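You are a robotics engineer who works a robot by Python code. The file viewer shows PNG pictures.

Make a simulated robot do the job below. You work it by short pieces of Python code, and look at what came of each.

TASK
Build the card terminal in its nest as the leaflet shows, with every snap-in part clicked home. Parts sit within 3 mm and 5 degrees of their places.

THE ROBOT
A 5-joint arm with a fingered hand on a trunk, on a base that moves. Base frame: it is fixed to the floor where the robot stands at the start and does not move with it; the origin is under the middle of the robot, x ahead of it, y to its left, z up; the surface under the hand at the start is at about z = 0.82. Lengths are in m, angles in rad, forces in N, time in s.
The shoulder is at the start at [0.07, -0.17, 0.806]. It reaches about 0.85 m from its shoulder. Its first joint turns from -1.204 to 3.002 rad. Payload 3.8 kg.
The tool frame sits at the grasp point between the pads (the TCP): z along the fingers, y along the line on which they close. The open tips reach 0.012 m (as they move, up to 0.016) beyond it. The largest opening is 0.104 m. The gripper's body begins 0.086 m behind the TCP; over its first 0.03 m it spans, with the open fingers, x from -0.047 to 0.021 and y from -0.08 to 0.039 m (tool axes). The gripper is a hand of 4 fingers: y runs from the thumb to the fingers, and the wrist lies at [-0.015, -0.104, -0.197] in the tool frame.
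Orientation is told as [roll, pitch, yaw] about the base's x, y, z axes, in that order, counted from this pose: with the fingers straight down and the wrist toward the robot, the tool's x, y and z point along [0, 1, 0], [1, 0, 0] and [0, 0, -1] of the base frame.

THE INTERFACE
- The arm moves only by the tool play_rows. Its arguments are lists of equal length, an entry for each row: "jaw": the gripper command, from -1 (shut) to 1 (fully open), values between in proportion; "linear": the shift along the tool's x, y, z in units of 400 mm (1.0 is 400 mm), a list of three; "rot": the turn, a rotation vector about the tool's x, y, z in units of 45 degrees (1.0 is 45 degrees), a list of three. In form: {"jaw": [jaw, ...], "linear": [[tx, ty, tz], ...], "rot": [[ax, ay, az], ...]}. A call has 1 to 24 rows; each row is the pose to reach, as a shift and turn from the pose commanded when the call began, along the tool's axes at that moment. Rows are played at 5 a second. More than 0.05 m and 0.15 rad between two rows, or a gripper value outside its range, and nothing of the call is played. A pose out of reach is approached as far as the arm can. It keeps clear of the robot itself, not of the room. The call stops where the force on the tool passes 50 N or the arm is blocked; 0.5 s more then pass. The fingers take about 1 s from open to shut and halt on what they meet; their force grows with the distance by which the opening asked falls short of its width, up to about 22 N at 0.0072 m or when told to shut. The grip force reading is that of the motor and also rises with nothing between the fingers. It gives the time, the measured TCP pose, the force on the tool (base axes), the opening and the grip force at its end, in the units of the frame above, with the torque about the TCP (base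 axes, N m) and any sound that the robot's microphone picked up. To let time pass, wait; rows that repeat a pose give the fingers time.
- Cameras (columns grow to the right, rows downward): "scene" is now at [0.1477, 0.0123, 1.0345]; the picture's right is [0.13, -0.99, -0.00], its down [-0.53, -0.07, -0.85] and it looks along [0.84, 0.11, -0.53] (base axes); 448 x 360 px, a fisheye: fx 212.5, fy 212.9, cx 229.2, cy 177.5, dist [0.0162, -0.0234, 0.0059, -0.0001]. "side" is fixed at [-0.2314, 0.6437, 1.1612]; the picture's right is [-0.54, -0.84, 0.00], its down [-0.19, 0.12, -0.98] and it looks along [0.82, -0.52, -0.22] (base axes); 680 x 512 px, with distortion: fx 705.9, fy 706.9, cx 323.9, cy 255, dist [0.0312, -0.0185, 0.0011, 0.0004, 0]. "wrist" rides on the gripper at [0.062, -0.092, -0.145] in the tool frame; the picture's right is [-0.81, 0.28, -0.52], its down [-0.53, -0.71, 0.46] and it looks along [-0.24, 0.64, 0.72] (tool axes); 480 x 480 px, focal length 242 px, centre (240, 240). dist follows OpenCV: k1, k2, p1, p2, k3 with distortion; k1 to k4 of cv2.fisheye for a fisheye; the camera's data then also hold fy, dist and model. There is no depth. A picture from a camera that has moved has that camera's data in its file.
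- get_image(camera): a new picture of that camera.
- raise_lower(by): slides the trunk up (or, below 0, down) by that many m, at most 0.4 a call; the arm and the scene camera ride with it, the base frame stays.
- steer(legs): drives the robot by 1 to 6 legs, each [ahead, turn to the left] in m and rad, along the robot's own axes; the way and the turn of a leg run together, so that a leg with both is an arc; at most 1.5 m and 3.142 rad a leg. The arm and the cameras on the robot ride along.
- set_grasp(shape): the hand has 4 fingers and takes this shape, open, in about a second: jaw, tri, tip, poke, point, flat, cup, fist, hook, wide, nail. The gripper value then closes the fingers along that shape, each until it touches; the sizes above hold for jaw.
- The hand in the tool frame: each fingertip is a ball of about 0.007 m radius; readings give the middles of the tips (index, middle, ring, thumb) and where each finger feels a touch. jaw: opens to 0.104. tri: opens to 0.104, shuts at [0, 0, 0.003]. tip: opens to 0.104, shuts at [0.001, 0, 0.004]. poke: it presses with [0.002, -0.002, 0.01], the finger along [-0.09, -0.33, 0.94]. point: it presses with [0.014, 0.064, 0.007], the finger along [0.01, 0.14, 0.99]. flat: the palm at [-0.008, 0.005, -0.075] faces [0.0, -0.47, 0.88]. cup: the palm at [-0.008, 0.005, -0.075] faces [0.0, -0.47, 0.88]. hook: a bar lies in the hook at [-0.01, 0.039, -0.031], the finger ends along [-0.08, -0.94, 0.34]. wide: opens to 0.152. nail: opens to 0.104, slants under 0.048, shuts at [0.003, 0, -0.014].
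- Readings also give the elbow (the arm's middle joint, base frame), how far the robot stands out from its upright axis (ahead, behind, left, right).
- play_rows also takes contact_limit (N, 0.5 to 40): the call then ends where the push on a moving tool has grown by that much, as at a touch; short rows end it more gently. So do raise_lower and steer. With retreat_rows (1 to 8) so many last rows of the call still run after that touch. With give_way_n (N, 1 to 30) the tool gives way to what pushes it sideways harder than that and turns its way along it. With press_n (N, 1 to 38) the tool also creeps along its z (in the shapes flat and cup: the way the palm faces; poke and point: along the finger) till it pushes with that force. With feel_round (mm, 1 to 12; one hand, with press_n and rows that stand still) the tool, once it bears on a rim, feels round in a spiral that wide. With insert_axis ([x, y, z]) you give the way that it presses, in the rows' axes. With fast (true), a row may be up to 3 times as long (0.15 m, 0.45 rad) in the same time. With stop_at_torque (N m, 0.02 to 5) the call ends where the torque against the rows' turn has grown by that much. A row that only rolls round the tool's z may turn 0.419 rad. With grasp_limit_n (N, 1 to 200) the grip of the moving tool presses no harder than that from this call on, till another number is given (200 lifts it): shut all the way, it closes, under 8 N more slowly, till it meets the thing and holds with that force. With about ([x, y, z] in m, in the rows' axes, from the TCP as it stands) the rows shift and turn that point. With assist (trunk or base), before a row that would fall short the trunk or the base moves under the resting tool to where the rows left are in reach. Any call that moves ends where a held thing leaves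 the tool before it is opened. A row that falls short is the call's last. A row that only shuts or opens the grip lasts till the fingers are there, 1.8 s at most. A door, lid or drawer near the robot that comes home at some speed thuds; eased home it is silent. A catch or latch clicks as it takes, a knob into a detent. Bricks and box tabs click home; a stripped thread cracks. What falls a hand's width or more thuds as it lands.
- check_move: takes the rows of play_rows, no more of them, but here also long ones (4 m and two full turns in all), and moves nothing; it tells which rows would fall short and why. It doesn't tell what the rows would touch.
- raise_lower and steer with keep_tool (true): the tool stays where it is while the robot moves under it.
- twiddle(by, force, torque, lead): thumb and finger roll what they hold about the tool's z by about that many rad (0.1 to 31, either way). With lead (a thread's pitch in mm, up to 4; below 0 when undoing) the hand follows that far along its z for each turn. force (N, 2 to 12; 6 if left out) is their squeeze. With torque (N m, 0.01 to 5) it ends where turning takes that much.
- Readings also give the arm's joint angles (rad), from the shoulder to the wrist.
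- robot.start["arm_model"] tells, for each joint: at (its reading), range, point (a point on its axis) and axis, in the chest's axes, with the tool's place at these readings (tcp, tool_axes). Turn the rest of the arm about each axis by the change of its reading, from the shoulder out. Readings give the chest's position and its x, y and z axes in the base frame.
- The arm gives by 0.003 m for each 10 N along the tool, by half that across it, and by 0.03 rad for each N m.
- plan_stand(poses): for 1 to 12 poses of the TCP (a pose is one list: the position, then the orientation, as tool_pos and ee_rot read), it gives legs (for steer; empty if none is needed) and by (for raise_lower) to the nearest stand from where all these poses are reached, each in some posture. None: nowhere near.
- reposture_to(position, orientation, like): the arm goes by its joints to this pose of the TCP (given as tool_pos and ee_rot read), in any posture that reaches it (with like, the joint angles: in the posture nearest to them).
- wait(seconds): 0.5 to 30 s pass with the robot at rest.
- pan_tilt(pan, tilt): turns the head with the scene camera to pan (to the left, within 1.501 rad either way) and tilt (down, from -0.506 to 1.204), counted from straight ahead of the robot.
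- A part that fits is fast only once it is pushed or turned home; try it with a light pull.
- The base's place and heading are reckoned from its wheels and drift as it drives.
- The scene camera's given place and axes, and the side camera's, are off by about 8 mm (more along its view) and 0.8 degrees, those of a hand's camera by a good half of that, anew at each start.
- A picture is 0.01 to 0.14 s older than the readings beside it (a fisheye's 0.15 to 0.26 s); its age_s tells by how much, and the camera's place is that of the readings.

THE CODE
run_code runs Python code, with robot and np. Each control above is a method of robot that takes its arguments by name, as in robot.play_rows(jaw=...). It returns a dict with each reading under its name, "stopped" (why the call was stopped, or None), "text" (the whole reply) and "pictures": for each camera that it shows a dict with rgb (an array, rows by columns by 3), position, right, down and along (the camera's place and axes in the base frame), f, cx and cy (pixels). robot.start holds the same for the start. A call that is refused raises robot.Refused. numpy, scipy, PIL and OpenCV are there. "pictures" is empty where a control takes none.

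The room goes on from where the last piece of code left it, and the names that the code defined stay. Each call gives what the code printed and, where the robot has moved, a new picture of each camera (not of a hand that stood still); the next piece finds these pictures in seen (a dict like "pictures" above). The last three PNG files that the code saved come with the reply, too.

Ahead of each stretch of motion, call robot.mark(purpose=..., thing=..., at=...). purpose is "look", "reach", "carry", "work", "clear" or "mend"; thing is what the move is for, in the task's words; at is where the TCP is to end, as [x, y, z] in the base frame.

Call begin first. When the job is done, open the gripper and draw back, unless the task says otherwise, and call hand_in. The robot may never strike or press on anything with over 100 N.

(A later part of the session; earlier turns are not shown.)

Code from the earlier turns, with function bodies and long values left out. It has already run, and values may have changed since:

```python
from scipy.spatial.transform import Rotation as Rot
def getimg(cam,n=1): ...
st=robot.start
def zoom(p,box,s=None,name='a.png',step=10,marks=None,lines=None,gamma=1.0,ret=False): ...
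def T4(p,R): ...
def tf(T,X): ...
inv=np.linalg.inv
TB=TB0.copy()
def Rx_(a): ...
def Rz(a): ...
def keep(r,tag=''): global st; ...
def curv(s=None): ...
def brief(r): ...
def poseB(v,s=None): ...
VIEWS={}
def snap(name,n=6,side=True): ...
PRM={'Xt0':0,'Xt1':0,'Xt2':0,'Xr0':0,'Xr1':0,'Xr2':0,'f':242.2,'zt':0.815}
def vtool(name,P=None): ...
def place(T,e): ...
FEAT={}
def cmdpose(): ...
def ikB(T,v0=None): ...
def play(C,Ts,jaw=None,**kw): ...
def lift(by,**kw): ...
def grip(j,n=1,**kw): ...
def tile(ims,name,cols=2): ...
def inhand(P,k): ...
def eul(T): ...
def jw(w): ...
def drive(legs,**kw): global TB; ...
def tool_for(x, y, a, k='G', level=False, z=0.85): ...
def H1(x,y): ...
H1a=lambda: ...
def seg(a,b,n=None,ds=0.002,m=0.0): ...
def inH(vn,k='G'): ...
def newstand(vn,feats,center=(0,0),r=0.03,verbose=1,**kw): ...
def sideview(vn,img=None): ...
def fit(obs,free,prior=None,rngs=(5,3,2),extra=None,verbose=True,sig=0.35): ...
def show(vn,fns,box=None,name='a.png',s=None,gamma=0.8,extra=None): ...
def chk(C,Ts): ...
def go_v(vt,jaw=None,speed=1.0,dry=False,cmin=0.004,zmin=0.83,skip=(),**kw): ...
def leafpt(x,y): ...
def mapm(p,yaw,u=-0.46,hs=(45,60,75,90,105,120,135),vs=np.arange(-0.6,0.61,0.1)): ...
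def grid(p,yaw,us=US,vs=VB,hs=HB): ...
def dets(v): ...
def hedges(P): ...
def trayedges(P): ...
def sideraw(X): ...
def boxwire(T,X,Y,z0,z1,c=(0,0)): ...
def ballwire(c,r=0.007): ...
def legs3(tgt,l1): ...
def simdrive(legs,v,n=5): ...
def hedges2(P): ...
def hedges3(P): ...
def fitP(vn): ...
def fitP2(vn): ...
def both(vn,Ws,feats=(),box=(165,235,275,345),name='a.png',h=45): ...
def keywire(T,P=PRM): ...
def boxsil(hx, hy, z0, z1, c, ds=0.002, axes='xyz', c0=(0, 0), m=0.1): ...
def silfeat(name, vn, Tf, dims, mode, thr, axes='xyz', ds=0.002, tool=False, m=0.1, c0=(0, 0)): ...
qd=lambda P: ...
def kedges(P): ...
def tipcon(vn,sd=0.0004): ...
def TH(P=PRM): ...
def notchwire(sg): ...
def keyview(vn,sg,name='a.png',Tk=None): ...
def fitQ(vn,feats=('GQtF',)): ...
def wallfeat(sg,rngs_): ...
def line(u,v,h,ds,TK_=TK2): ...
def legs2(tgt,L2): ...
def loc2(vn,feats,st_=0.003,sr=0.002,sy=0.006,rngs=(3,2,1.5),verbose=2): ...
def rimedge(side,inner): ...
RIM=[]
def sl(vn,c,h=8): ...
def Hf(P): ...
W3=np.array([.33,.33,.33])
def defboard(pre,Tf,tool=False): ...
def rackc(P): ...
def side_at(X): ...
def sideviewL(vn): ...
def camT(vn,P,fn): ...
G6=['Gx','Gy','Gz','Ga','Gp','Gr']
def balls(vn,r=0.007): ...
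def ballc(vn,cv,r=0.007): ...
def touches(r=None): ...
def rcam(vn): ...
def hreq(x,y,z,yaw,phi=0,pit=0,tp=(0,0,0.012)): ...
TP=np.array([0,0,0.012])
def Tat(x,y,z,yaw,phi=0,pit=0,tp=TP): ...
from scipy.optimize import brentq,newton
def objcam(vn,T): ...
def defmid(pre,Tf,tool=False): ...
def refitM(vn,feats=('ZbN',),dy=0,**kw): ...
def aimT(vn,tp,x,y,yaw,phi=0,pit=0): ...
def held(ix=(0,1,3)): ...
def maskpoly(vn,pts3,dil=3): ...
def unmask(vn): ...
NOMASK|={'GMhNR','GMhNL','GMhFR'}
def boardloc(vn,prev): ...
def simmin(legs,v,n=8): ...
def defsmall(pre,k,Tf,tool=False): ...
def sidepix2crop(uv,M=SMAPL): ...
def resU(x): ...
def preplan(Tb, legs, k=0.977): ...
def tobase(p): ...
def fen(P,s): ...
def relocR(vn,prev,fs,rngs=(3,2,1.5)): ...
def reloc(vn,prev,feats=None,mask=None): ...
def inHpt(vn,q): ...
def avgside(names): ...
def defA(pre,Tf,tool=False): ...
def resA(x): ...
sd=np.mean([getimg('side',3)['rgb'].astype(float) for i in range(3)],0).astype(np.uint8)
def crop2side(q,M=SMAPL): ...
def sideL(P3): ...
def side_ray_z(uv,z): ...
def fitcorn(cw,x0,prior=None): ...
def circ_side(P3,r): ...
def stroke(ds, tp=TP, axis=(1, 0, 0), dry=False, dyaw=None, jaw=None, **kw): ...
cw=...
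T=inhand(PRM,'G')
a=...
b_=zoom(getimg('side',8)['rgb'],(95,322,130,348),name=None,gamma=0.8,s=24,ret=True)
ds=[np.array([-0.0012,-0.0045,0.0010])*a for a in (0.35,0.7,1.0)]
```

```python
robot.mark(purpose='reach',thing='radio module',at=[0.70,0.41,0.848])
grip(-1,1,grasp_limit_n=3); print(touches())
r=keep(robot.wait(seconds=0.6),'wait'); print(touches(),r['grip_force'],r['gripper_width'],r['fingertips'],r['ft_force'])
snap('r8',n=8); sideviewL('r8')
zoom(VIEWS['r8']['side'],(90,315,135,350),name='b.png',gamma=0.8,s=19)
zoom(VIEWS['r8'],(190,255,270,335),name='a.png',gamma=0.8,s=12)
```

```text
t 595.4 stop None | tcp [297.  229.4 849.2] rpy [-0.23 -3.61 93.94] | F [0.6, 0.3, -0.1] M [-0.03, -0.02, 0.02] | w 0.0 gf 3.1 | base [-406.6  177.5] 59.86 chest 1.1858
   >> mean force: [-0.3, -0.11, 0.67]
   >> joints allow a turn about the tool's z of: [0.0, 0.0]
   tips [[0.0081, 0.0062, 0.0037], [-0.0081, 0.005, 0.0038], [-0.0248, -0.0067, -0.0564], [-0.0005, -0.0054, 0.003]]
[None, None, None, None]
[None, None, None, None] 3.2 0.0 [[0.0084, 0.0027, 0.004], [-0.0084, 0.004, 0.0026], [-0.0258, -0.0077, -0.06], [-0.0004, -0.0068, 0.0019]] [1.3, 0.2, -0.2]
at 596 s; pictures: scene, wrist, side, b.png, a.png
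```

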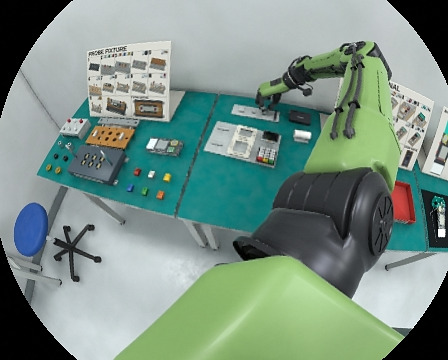

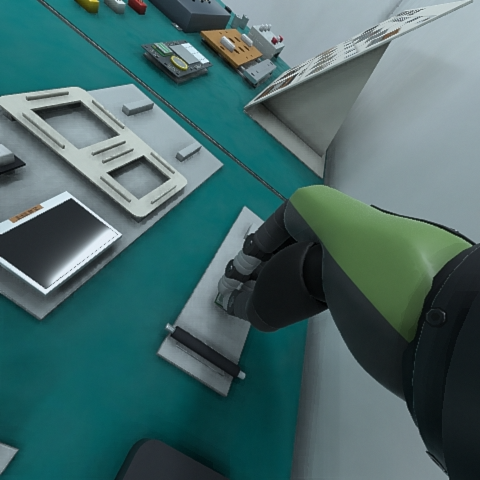

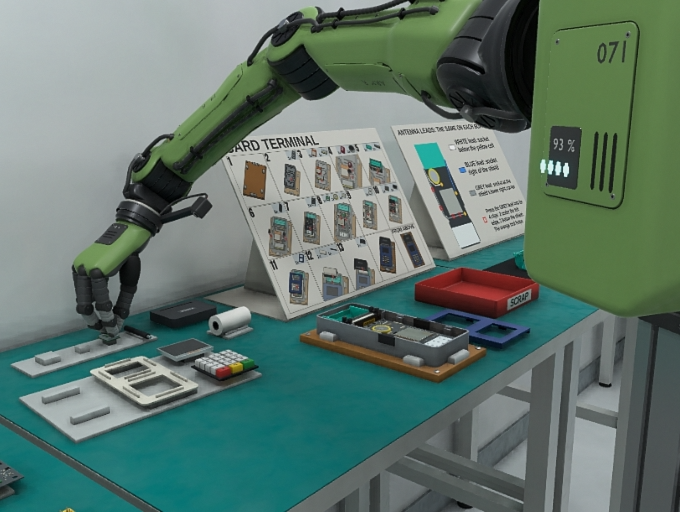

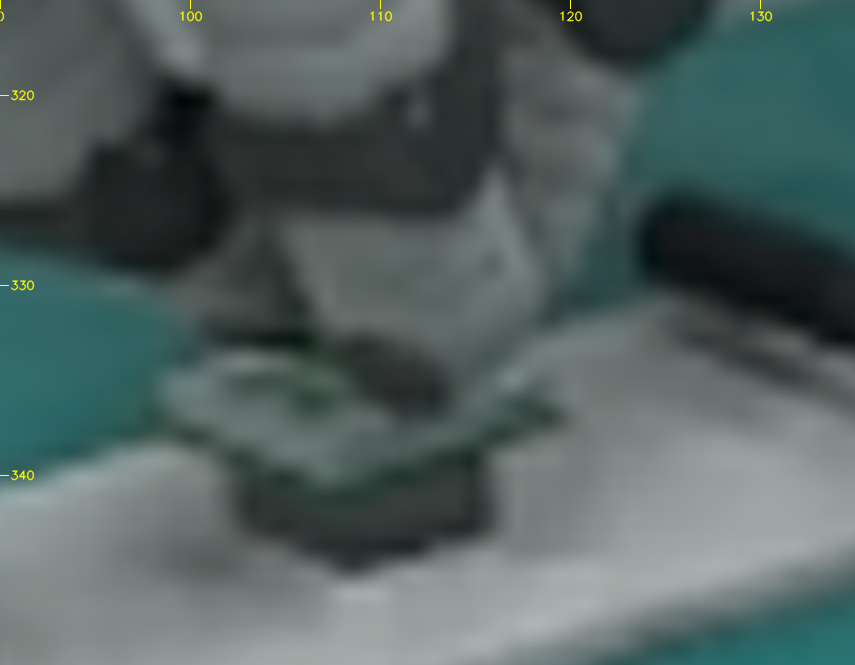

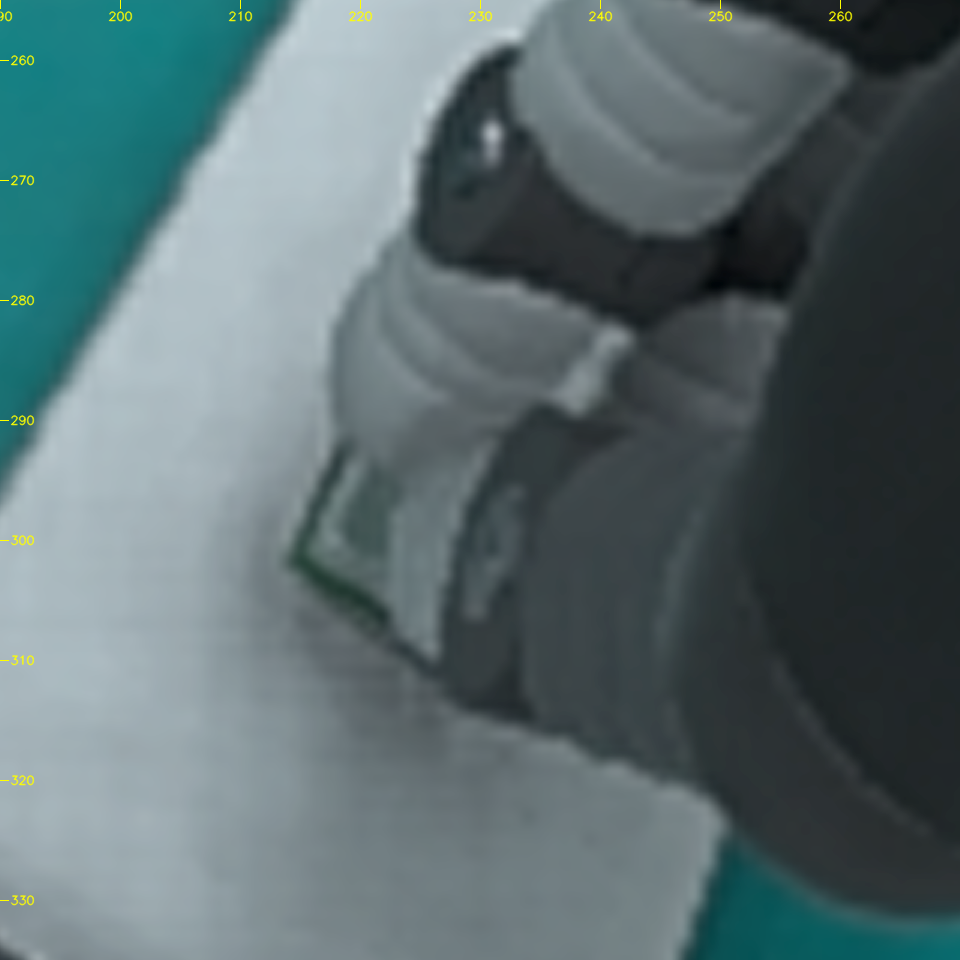

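```python
robot.mark(purpose='mend',thing='radio module',at=[0.70,0.41,0.847])
grip(jw(0.019)); print(touches())
snap('r9',n=8)
relocR('r9','r7',['ZtL','ZtF','YtF','YtL','YbN','FtL','FfL','FfR','FtR']); print(eul(vtool('r9')))
print([(tf(vtool('r9'),np.array(q))*1000).round(2) for q in [(0,-0.01,0.0095),(0,0.01,0.0095)]])
zoom(VIEWS['r9'],(190,255,270,335),name='a.png',gamma=0.8,s=12)
```

```text
t 597.0 stop None | tcp [296.8 229.3 848.9] rpy [-0.23 -3.61 93.94] | F [0.0, -0.4, 0.0] M [-0.02, 0.0, 0.02] | w 0.018 gf 0.0 | base [-406.7  177.2] 59.87 chest 1.1858
   >> mean force: [-0.08, -0.34, 0.17]
   >> joints allow a turn about the tool's z of: [0.0, 0.0]
   tips [[0.009, 0.0173, 0.0035], [-0.009, 0.016, 0.0035], [-0.0259, -0.0078, -0.0552], [0.0002, -0.0172, 0.0037]]
[None, None, None, None]
r9:ZtL 30/30 0.07 | r9:ZtF 30/30 0.13 | r9:YtF 7/36 0.27 | r9:YtL 3/12 0.13 | r9:YbN 35/36 0.22 | r9:FtL 20/22 0.36 | r9:FfL 8/8 0.16 | r9:FfR 8/8 0.11 | r9:FtR 22/22 0.11
r9.t0=2.47(0.09)  r9.t1=-1.52(0.28)  r9.t2=-1.09(0.26)  r9.r0=0.05(0.07)  r9.r1=0.07(0.09)  r9.r2=-0.01(0.06)
[299.28 227.83 847.85] mm [ 176.33    0.16 -176.09] deg
[array([299.95, 218.48, 837.73]), array([298.58, 238.39, 839.01])]
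at 597 s; pictures: scene, wrist, side, a.png
```

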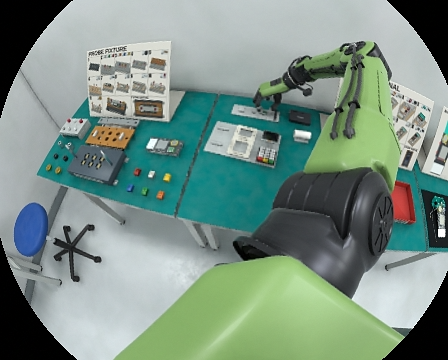

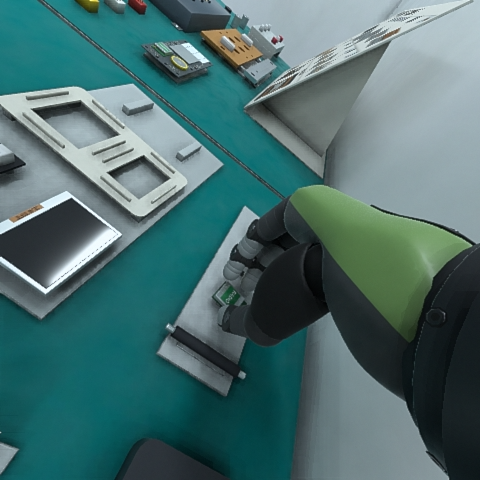

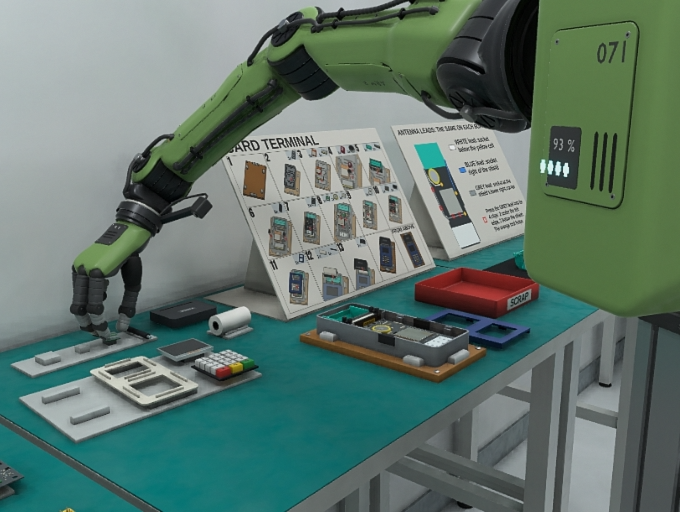

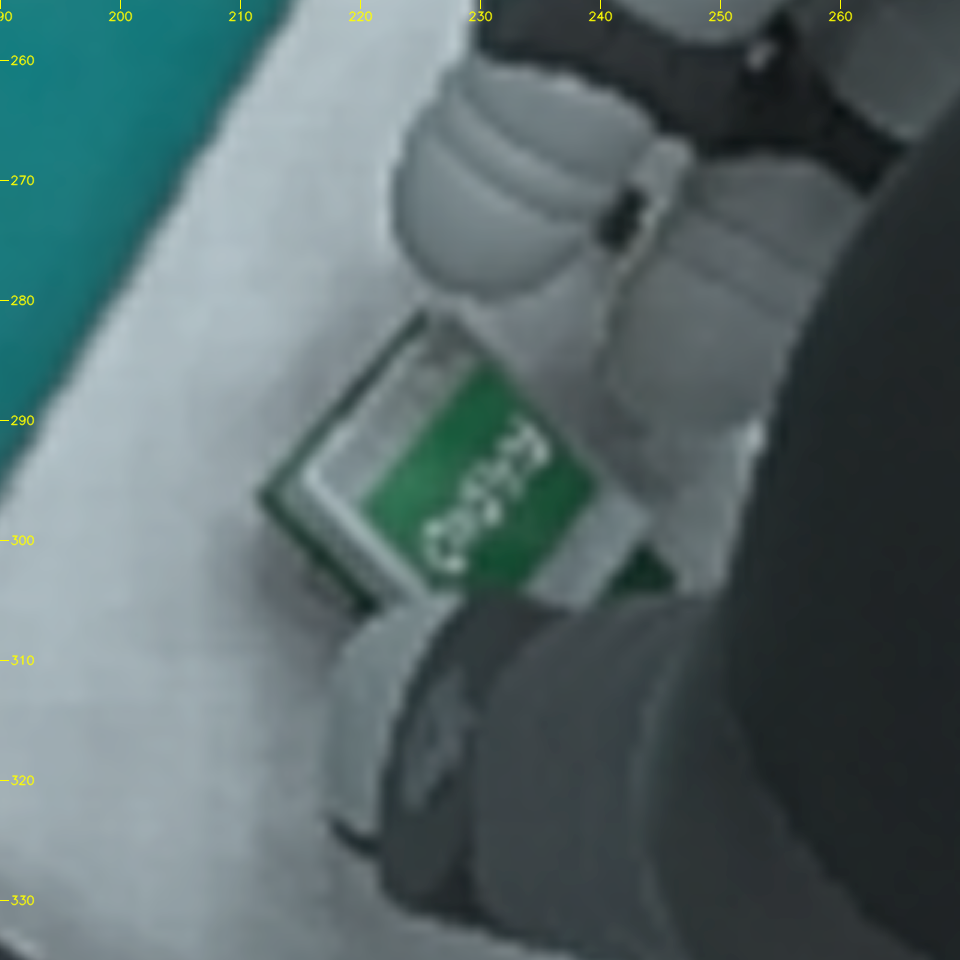

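```python
cw={'pNL':(225.0,280.6),'pFL':(246.5,304.0),'pNR':(211.3,296.3),'cFL':(244.0,298.2),'cNR':(215.3,294.4),'lNL':(230.6,284.3),'lFL':(240.0,295.3),'lNR':(219.8,297.0)}
fitcorn(cw,[0,0,-0.009,-0.3,0,0.0],{'Gz':(-0.0098,0.0001)})
def stroke2(d,tp,droll=0,n=3,dry=False,jaw=None,axis=(0,0,1),**kw):
    # shift tool point tp by d (bench) and pitch by droll about tool x; a turn about `axis` keeps the trunk still
    C=cmdpose(); Tb0=TB@C; vc=ikB(C); tp=np.array(tp); p0=tf(Tb0,tp); Ts=[]; a=0.0; As=[]
    for i in range(1,n+1):
        def Tof(a):
            R=Tb0[:3,:3]@Rx_(np.radians(droll*i/n))@Rot.from_rotvec(np.array(axis,float)*a).as_matrix(); return T4(p0+np.array(d)*i/n-R@tp,R)
        a=newton(lambda a: ikB(inv(TB)@Tof(a),vc)[5]-vc[5],a,x1=a+1e-3,tol=1e-6); As.append(a); Ts.append(inv(TB)@Tof(a))
    print('turn deg',np.degrees(As).round(1),chk(C,Ts[:24]),eul(TB@Ts[-1]))
    if dry: return
    r=play(C,Ts,jaw,**kw); brief(r); return r
stroke2((0,0.0005,-0.0003),(0,-0.01,0.0095),2.9,dry=True)
```

```text
[-0.18  0.23 -9.81] mm [ -7.65  -0.59 -18.66] deg sd [0.1  0.12 0.1 ] [0.4 1.  0.9] rms 0.44
turn deg [-0.7 -1.5 -2.2] every row is in reach [295.67 229.77 848.24] mm [ 179.28    0.27 -173.75] deg
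at 597 s; pictures: scene, wrist, side
```

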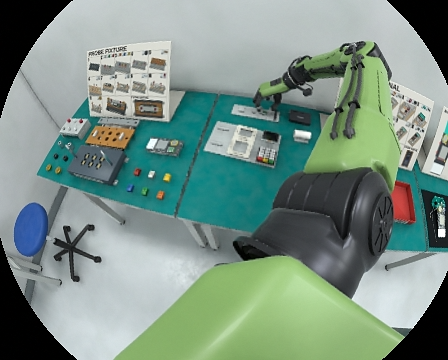

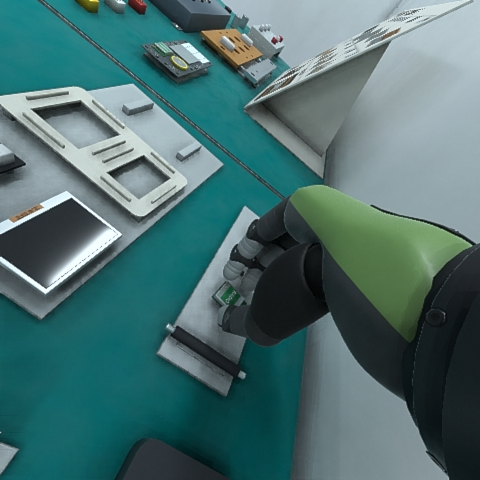

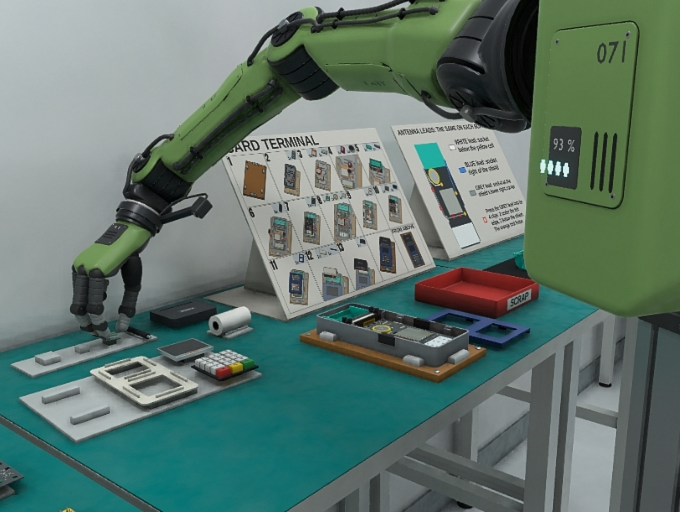

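```python
stroke2((0,0.0005,-0.0003),(0,-0.01,0.0095),2.9); print(touches())
snap('r10',n=8)
relocR('r10','r9',['ZtL','ZtF','YtF','YtL','YbN','FtL','FfL','FfR','FtR']); print(eul(vtool('r10')))
print([(tf(vtool('r10'),np.array(q))*1000).round(2) for q in [(0,-0.01,0.0095),(0,0.01,0.0095)]])
zoom(VIEWS['r10'],(190,255,270,335),name='a.png',gamma=0.8,s=12)
```

```text
turn deg [-0.7 -1.5 -2.2] every row is in reach [295.67 229.77 848.24] mm [ 179.28    0.27 -173.75] deg
t 597.9 stop None | tcp [296.4 231.  846.4] rpy [-0.23 -0.46 96.28] | F [-0.4, 1.1, -0.1] M [-0.03, -0.01, 0.01] | w 0.0181 gf 0.2 | base [-406.9  177.2] 59.89 chest 1.1858
   >> joints allow a turn about the tool's z of: [0.0, 0.0]
[None, None, None, None]
r10:ZtL 30/30 0.18 | r10:ZtF 30/30 0.09 | r10:YtF 7/36 0.45 | r10:YtL 2/12 0.08 | r10:YbN 35/36 0.15 | r10:FtL 21/22 0.32 | r10:FfL 8/8 0.14 | r10:FfR 8/8 0.12 | r10:FtR 22/22 0.09
r10.t0=2.67(0.09)  r10.t1=-3.04(0.27)  r10.t2=0.94(0.28)  r10.r0=0.25(0.07)  r10.r1=0.13(0.09)  r10.r2=-0.27(0.06)
[299.09 227.93 847.38] mm [ 179.28    0.13 -173.99] deg
[array([300.15, 218.1 , 837.76]), array([298.05, 237.99, 838.01])]
at 598 s; pictures: scene, wrist, side, a.png
```

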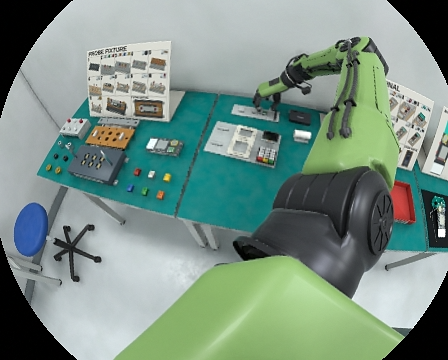

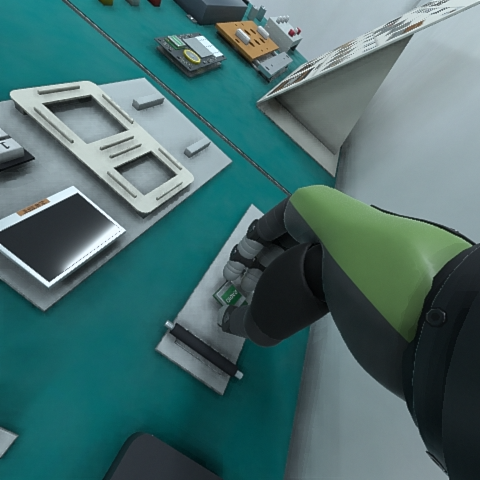

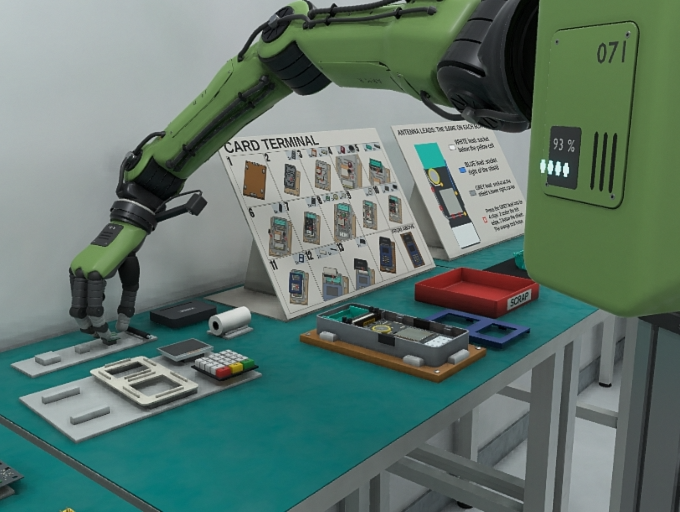

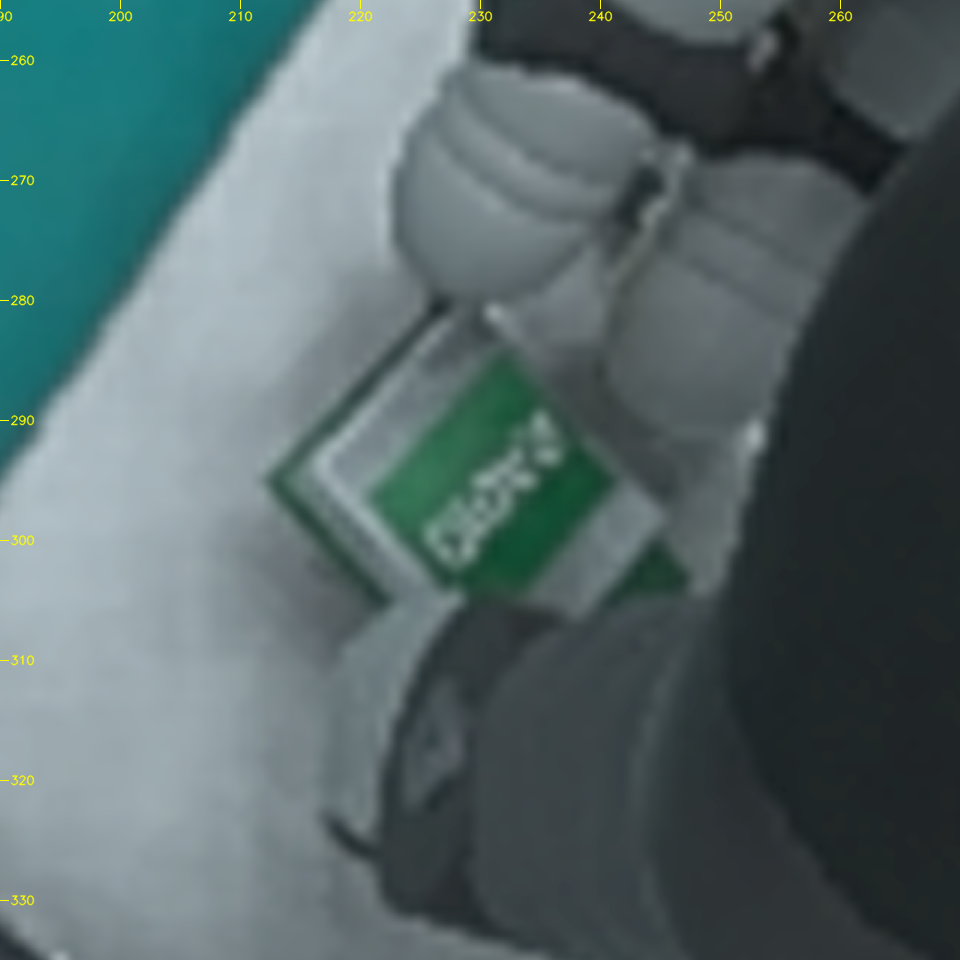

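```python
grip(-1,1,grasp_limit_n=3); print(touches())
r=keep(robot.wait(seconds=0.6),'wait'); print(touches(),r['grip_force'],r['gripper_width'],r['fingertips'],r['ft_force'])
snap('r11',n=8); sideviewL('r11')
zoom(VIEWS['r11']['side'],(90,315,135,350),name='b.png',gamma=0.8,s=19)
zoom(VIEWS['r11'],(190,255,270,335),name='a.png',gamma=0.8,s=12)
```

```text
t 599.1 stop None | tcp [296.4 231.1 846.7] rpy [-0.23 -0.52 96.23] | F [-0.1, 0.4, 0.2] M [0.03, 0.0, -0.03] | w 0.0043 gf 2.9 | base [-406.9  177.5] 59.86 chest 1.1858
   >> mean force: [0.05, 0.27, 0.61]
   >> touch: [[0.0079, 0.0103, 0.0124], [-0.0045, 0.0076, 0.0117], -, [-0.0054, -0.0133, 0.0113]]
   >> joints allow a turn about the tool's z of: [0.0, 0.0]
   tips [[0.0096, 0.0089, 0.0039], [-0.0083, 0.0102, 0.0058], [-0.025, -0.0061, -0.059], [-0.0009, -0.0111, 0.0037]]
[[0.0079, 0.0103, 0.0124], [-0.0045, 0.0076, 0.0117], None, [-0.0054, -0.0133, 0.0113]]
[[0.0086, 0.0099, 0.0109], [-0.0045, 0.0072, 0.011], None, [-0.006, -0.0124, 0.0109]] 3.0 0.0043 [[0.0096, 0.0089, 0.0039], [-0.0075, 0.0098, 0.0036], [-0.0246, -0.0068, -0.0607], [-0.0009, -0.0111, 0.0037]] [-0.5, -0.4, 0.0]
at 600 s; pictures: scene, wrist, side, b.png, a.png
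```

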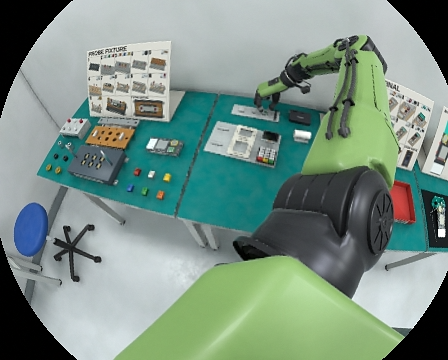

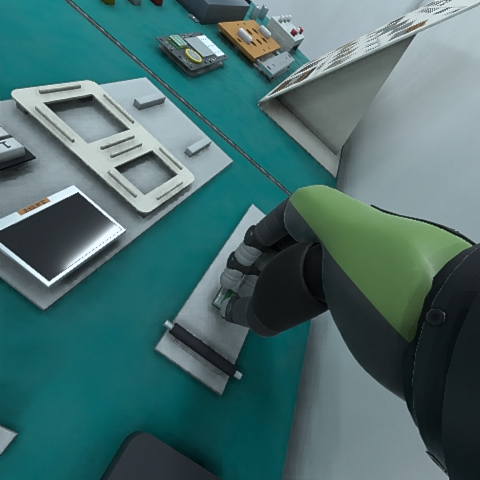

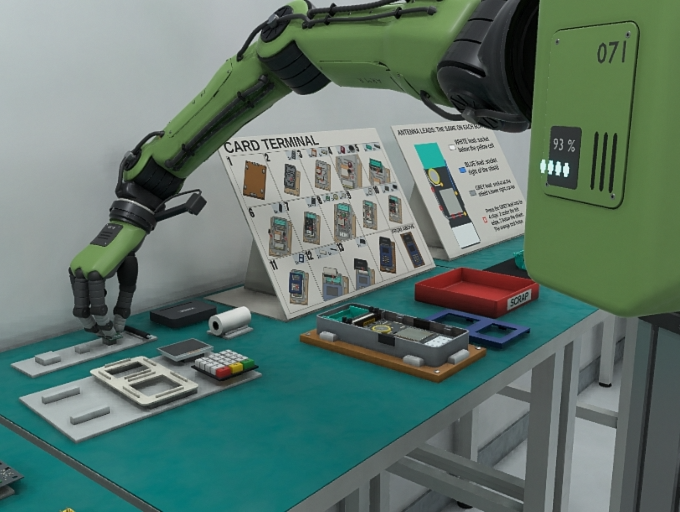

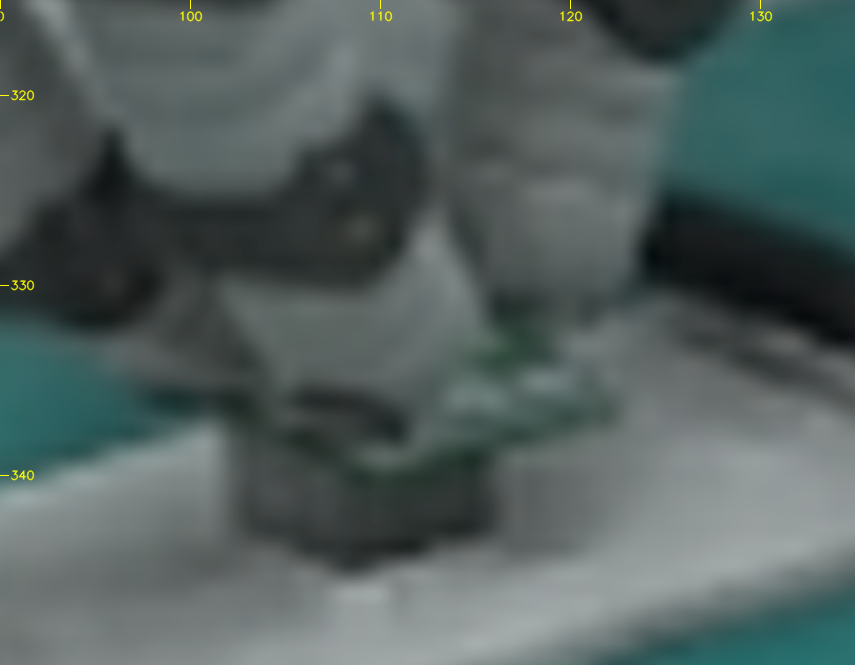

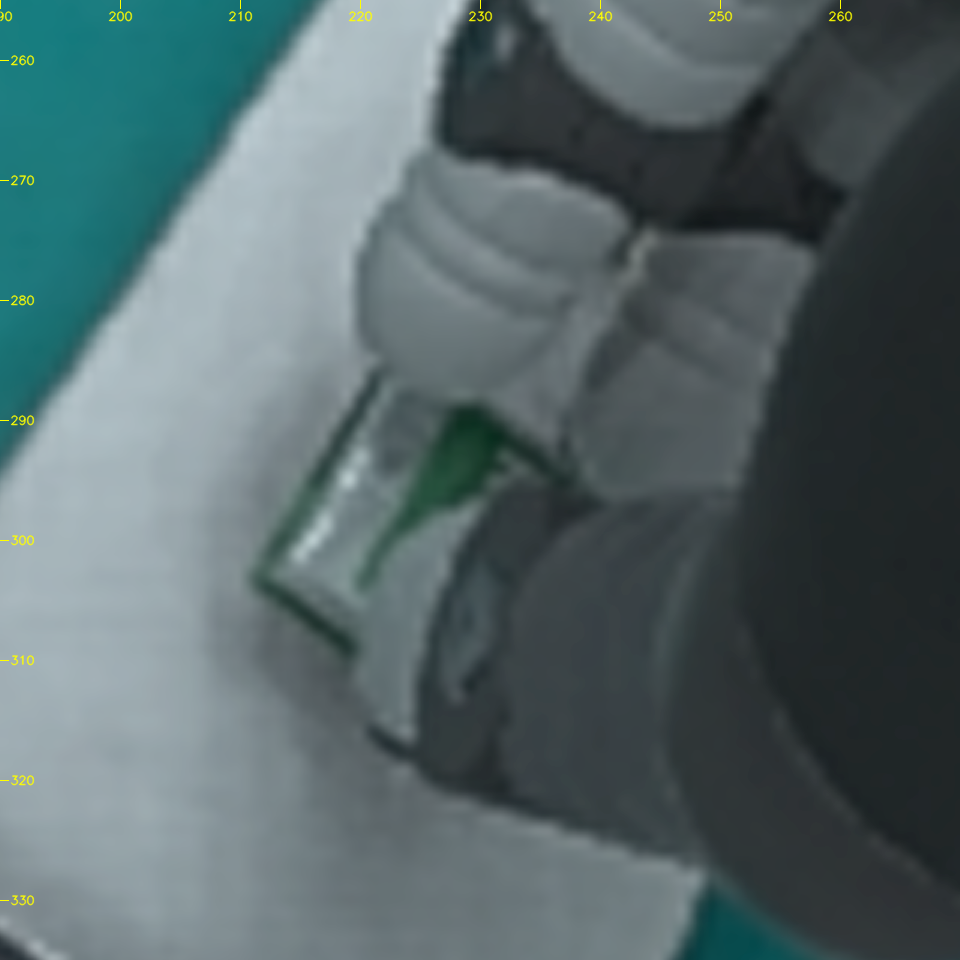

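```python
robot.mark(purpose='carry',thing='radio module',at=[0.51,0.10,0.86])
lift(0.007); print(touches())
r=keep(robot.wait(seconds=1.0),'wait'); print(touches(),r['grip_force'],r['gripper_width'],r['fingertips'],r['ft_force'])
snap('r12',n=8); sideviewL('r12')
zoom(VIEWS['r12']['side'],(90,310,135,350),name='b.png',gamma=0.8,s=19)
zoom(VIEWS['r12'],(200,270,255,325),name='a.png',gamma=0.8,s=18)
```

```text
t 600.4 stop None | tcp [295.6 229.2 854.3] rpy [-0.06 -0.63 96.4 ] | F [-0.9, 0.1, -0.2] M [0.01, -0.04, 0.06] | w 0.0043 gf 2.7 | base [-406.8  177.5] 59.86 chest 1.191
   >> touch: [[0.0081, 0.0101, 0.0106], [-0.0045, 0.0079, 0.0126], -, [-0.0058, -0.0112, 0.011]]
[[0.0081, 0.0101, 0.0106], [-0.0045, 0.0079, 0.0126], None, [-0.0058, -0.0112, 0.011]]
[[0.0082, 0.0093, 0.0107], [-0.0046, 0.0083, 0.011], None, [-0.0057, -0.0112, 0.0114]] 3.3 0.0043 [[0.0096, 0.0089, 0.0039], [-0.0075, 0.0098, 0.0036], [-0.0246, -0.0068, -0.0607], [-0.0009, -0.0111, 0.0037]] [-0.5, -0.9, -0.6]
at 601 s; pictures: scene, wrist, side, b.png, a.png
```

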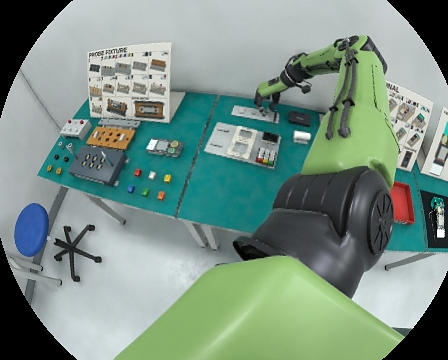

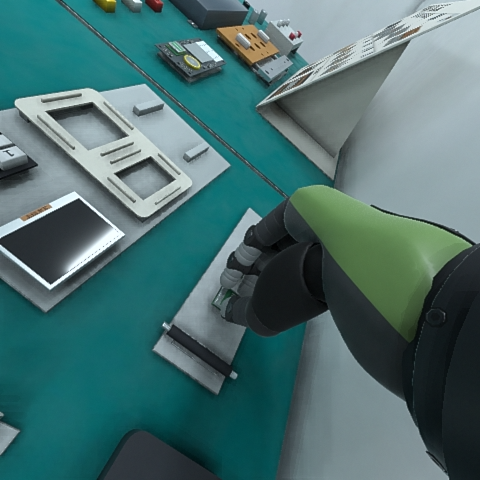

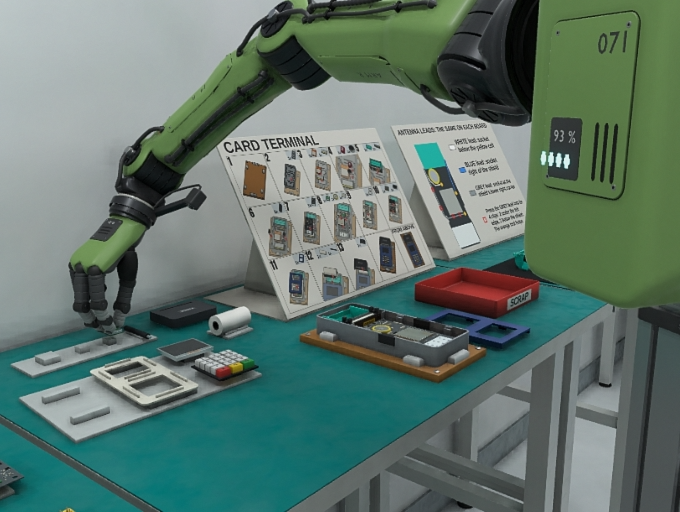

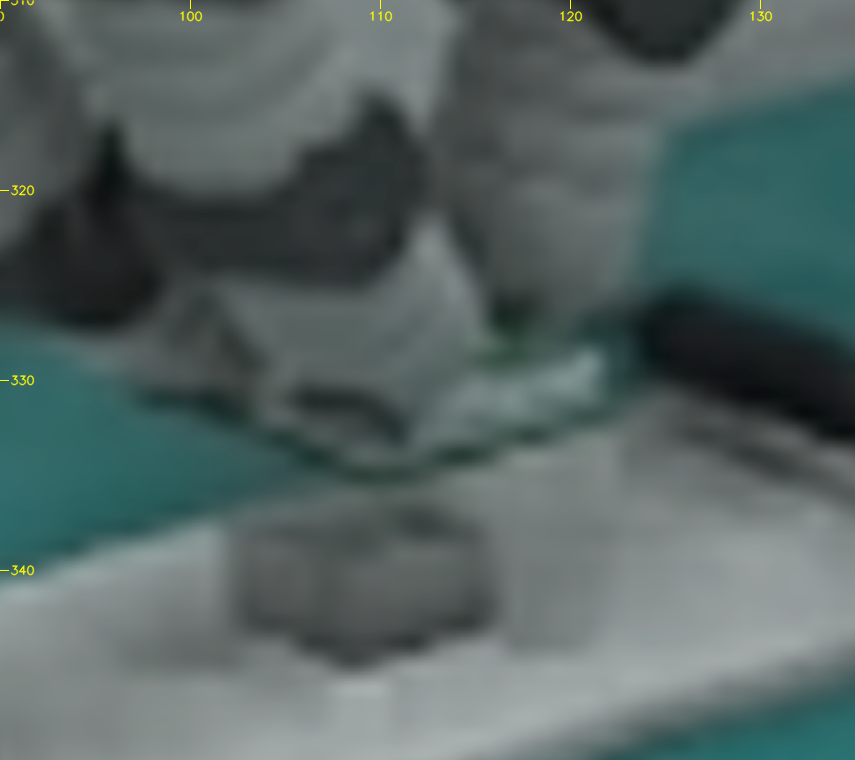

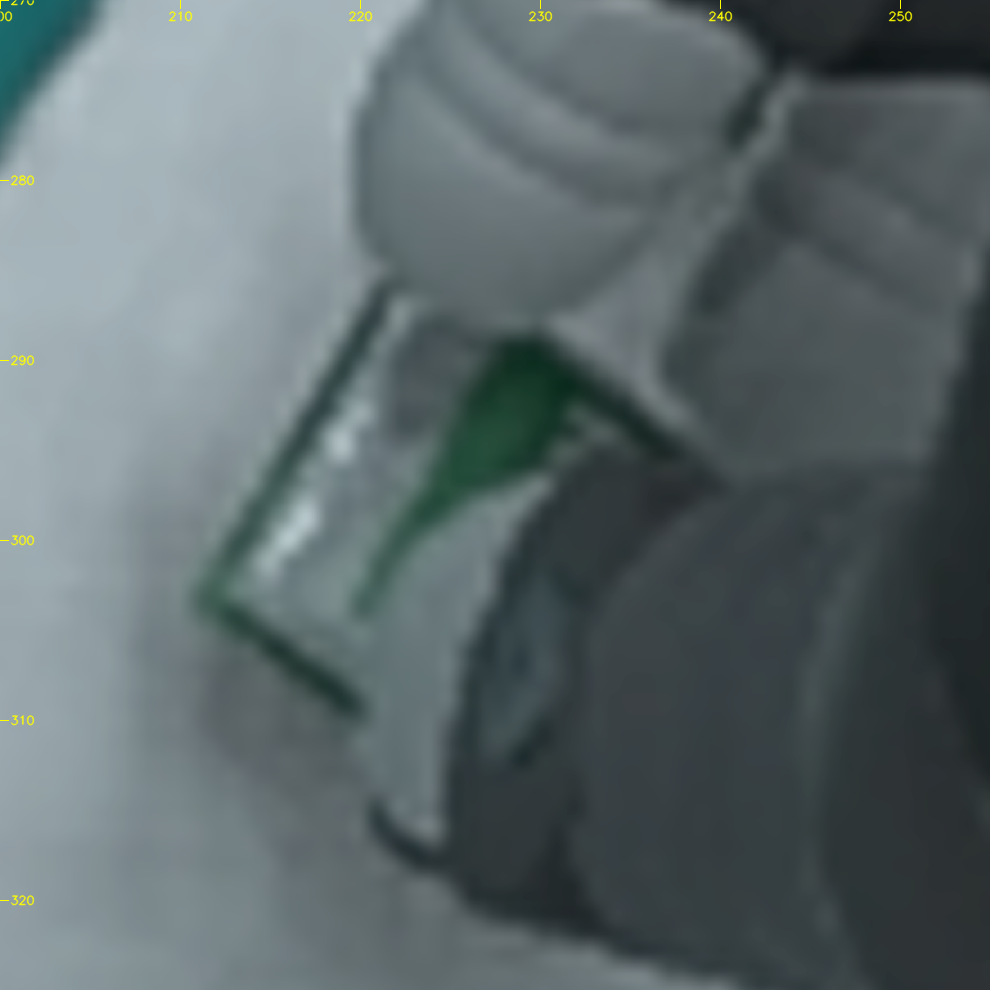

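```python
FEAT['GApN2']=((lambda P: place(inhand(P,'G'),seg((-0.0114,0.006,-0.0039),(-0.0114,-0.009,-0.0039),9))),-W3,5,'tool')
FEAT['GApR2']=((lambda P: place(inhand(P,'G'),seg((-0.0105,-0.010,-0.0039),(-0.003,-0.010,-0.0039),6))),-W3,5,'tool')
FEAT['GAlN']=((lambda P: place(inhand(P,'G'),seg((-0.00605,0.006,0),(-0.00605,-0.003,0),6))),np.array([-1.0,0.3,-0.3]),5,'tool')
FEAT['GAlL']=((lambda P: place(inhand(P,'G'),seg((0.002,0.0079,0),(-0.004,0.0079,0),5))),np.array([-1.0,0.3,-0.3]),5,'tool')
GAF=['GApN2','GApR2','GAlN','GAlL']
NOMASK.update(GAF) if isinstance(NOMASK,set) else NOMASK.extend(GAF)
cw={'pNR':(210.7,303.2),'cNR':(214.3,302.2),'lNR':(219.6,304.3),'lNL':(229.0,287.6)}
fitcorn(cw,[0,0,-0.01,-0.15,0,0.0],{'Gz':(-0.0103,0.0003),'Gp':(0,0.03),'Gr':(0,0.03),'Ga':(-0.148,0.03)})
PA={'Gz':(-0.0103,0.0003),'Gp':(0,0.03),'Gr':(0,0.03)}
fit([('r12',f) for f in GAF],G6,PA,rngs=(1.5,1.2),verbose=2)
show('r12',GAF,name='a.png',box=(200,270,255,325),s=18)
x,y=H1(0.0049,-0.0149); v0=curv()
for d in (0.41,0.43,0.45,0.47):
    Tt=tool_for(x,y,H1a(),z=0.875); v=preplan(Tt,[[-d,0]]); vv=v.copy(); vv[5]=v0[5]+0.032; print(d,v.round(3),(v-vv).round(3),eul(TB@poseB(vv)),simmin([[-d,0]],v)[0])
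```

```text
[  0.97  -2.46 -10.27] mm [ 2.27 -0.3  -8.64] deg sd [0.18 0.26 0.3 ] [0.8 1.6 1.3] rms 0.22
r12:GApN2 9/9 0.12 | r12:GApR2 6/6 0.23 | r12:GAlN 6/6 0.18 | r12:GAlL 5/5 0.51
Gx=0.70(0.16)  Gy=-2.38(0.29)  Gz=-10.26(0.30)  Ga=-7.18(1.50)  Gp=-0.49(1.62)  Gr=1.39(1.57)
0.41 [-0.886  1.921  1.536  0.429  1.408  1.242] [0.    0.    0.    0.    0.    0.019] [205.01 333.7  866.8 ] mm [-180.      0.   -173.26] deg (0.0268, 'housing', 0)
0.43 [-0.862  1.974  1.508  0.467  1.465  1.219] [ 0.     0.     0.     0.     0.    -0.003] [214.83 350.6  889.18] mm [-180.      0.   -173.26] deg (0.0268, 'housing', 0)
0.45 [-0.836  2.029  1.473  0.512  1.524  1.194] [ 0.     0.     0.     0.     0.    -0.029] [224.64 367.49 914.43] mm [-180.      0.   -173.26] deg (0.0268, 'housing', 0)
0.47 [-0.808  2.084  1.43   0.568  1.586  1.165] [ 0.     0.     0.     0.     0.    -0.058] [234.46 384.39 943.52] mm [-180.      0.   -173.26] deg (0.0268, 'housing', 0)
at 601 s; pictures: a.png
```

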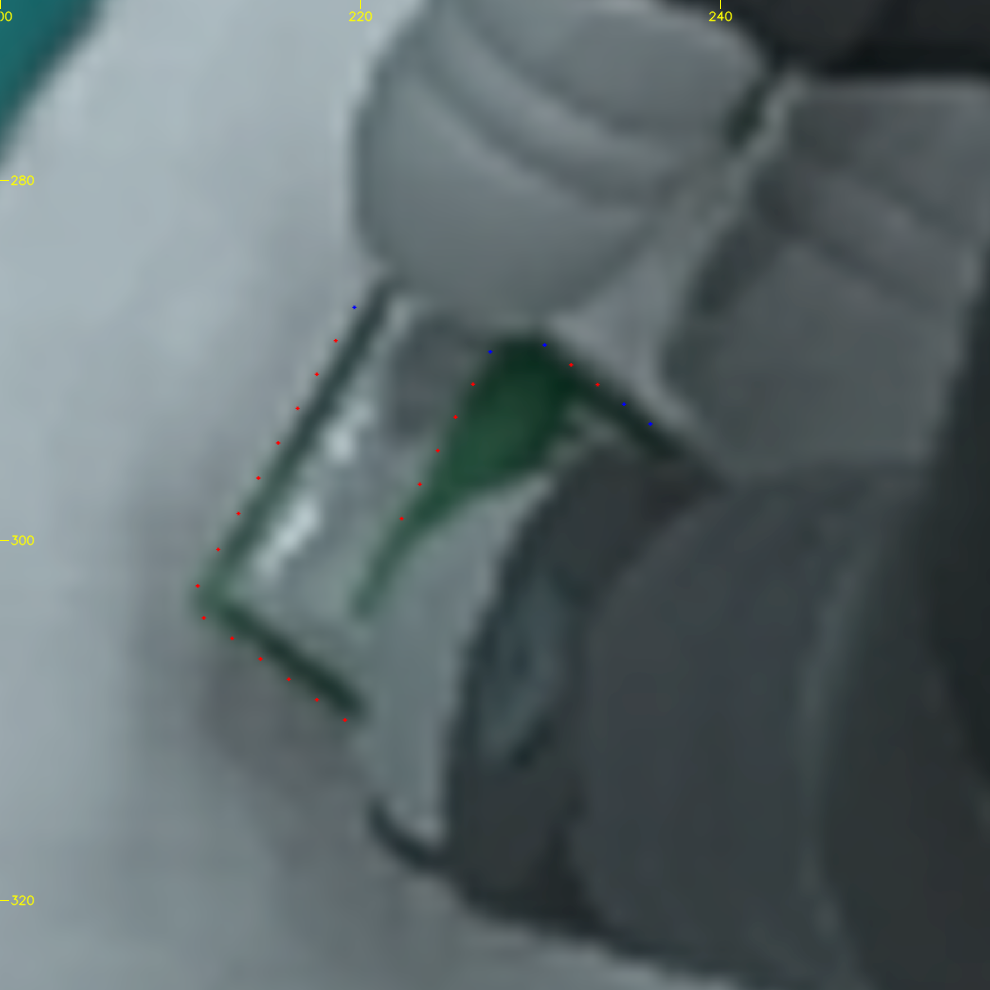

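```python
PRM['Ga']=np.radians(-7.8)
x,y=H1(0.0032,-0.0147); Tt=tool_for(x,y,H1a(),z=0.875); v=preplan(Tt,[[-0.425,0]])
lift(v[5]-curv()[5]); print(touches()); assert held((1,3))
go_v(v,speed=0.25,zmin=0.87); assert held((1,3))
drive([[-0.425,0]]); print(touches())
snap('r13'); sideview('r13')
AM=np.array([[x_,y_,z_] for x_ in (-0.012,0.015) for y_ in (-0.0105,0.0105) for z_ in (0,-0.004)])
maskpoly('r13',tf(vtool('r13')@inhand(PRM,'G'),AM))
newstand('r13',['nN','nR','sNR','sNL','sFR','edge','rFo','rFi','M1pad'])
loc2('r13',RIM+['M1pad']); unmask('r13')
fit([('r13',f) for f in GAF],G6,PA,rngs=(1.5,1.2),verbose=2)
inH('r13')
show('r13',RIM+['M1pad','O1in']+GAF,name='a.png')
```

```text
t 602.5 stop None | tcp [295.9 229.2 889.6] rpy [-0.17 -0.52 96.28] | F [-0.2, -0.4, -0.6] M [0.02, 0.01, 0.02] | w 0.0043 gf 2.6 | base [-406.8  177.4] 59.84 chest 1.2279
   >> touch: [[0.0074, 0.0097, 0.011], [-0.005, 0.0078, 0.0116], -, [-0.0059, -0.012, 0.0112]]
[[0.0074, 0.0097, 0.011], [-0.005, 0.0078, 0.0116], None, [-0.0059, -0.012, 0.0112]]
rows 18 z min 0.8865 max 0.8889 end 0.8879 (0.0102, 'wall', 19) every row is in reach
t 606.4 stop None | tcp [210.5 347.1 889.1] rpy [-0.06  0.06 97.32] | F [-0.1, -0.5, -0.7] M [0.0, 0.02, 0.0] | w 0.0043 gf 3.1 | base [-406.8  177.3] 59.84 chest 1.2279
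   >> touch: [[0.0081, 0.0103, 0.0108], [-0.005, 0.0078, 0.012], -, [-0.0053, -0.0123, 0.0109]]
   >> joints allow a turn about the tool's z of: [0.0, 0.0]
odometry [-617.5909 -186.5924] 60.038353207707694 commanded -620.3262033585605 -190.1948914187909 59.838247208259354
t 609.1 stop None | tcp [  1.2 -18.8 888.3] rpy [-0.11  0.   97.12] | F [0.1, 0.6, 0.6] M [-0.01, 0.0, -0.01] | w 0.0043 gf 3.1 | base [-617.6 -186.6] 59.62 chest 1.2276
   >> touch: [[0.0093, 0.0107, 0.0111], [-0.0043, 0.0081, 0.0119], -, [-0.0056, -0.0118, 0.0113]]
[[0.0093, 0.0107, 0.0111], [-0.0043, 0.0081, 0.0119], None, [-0.0056, -0.0118, 0.0113]]
coarse 24.312038091676577 [ 4. -2.  0.] -1.0
r13:nN 20/20 0.17 | r13:nR 30/30 0.12 | r13:sNR 10/10 0.60 | r13:sNL 8/10 0.50 | r13:sFR 10/10 0.47 | r13:edge 1/60 0.63 | r13:rFo 18/18 0.26 | r13:rFi 17/18 0.30 | r13:M1pad 48/48 0.37
S18x=0.43(0.81)  S18y=0.24(0.81)  S18h=-0.17(0.10)
base [-618.4 -193.3] 60.44
r13:rLi 10/33 0.57 | r13:rLo 10/33 0.06 | r13:rRi 33/33 0.19 | r13:rRo 32/33 0.33 | r13:rNi 18/18 0.40 | r13:rNo 9/18 0.13 | r13:rFi 17/18 0.25 | r13:rFo 18/18 0.27 | r13:M1pad 48/48 0.49
r13.t0=-0.25(0.15)  r13.t1=-0.57(0.10)  r13.t2=-0.28(0.17)  r13.r0=-0.04(0.10)  r13.r1=0.02(0.10)  r13.r2=-0.38(0.07)
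r13:GApN2 8/9 0.09 | r13:GApR2 2/6 0.59 | r13:GAlN 6/6 0.17 | r13:GAlL 5/5 0.18
Gx=0.71(0.17)  Gy=-2.02(0.32)  Gz=-10.28(0.30)  Ga=-7.39(1.83)  Gp=0.03(1.63)  Gr=0.64(1.64)
part in housing frame [ -1.23 -19.04  48.24] mm [ 0.61 -0.06  0.61] deg
at 609 s; pictures: scene, wrist, side, a.png
```

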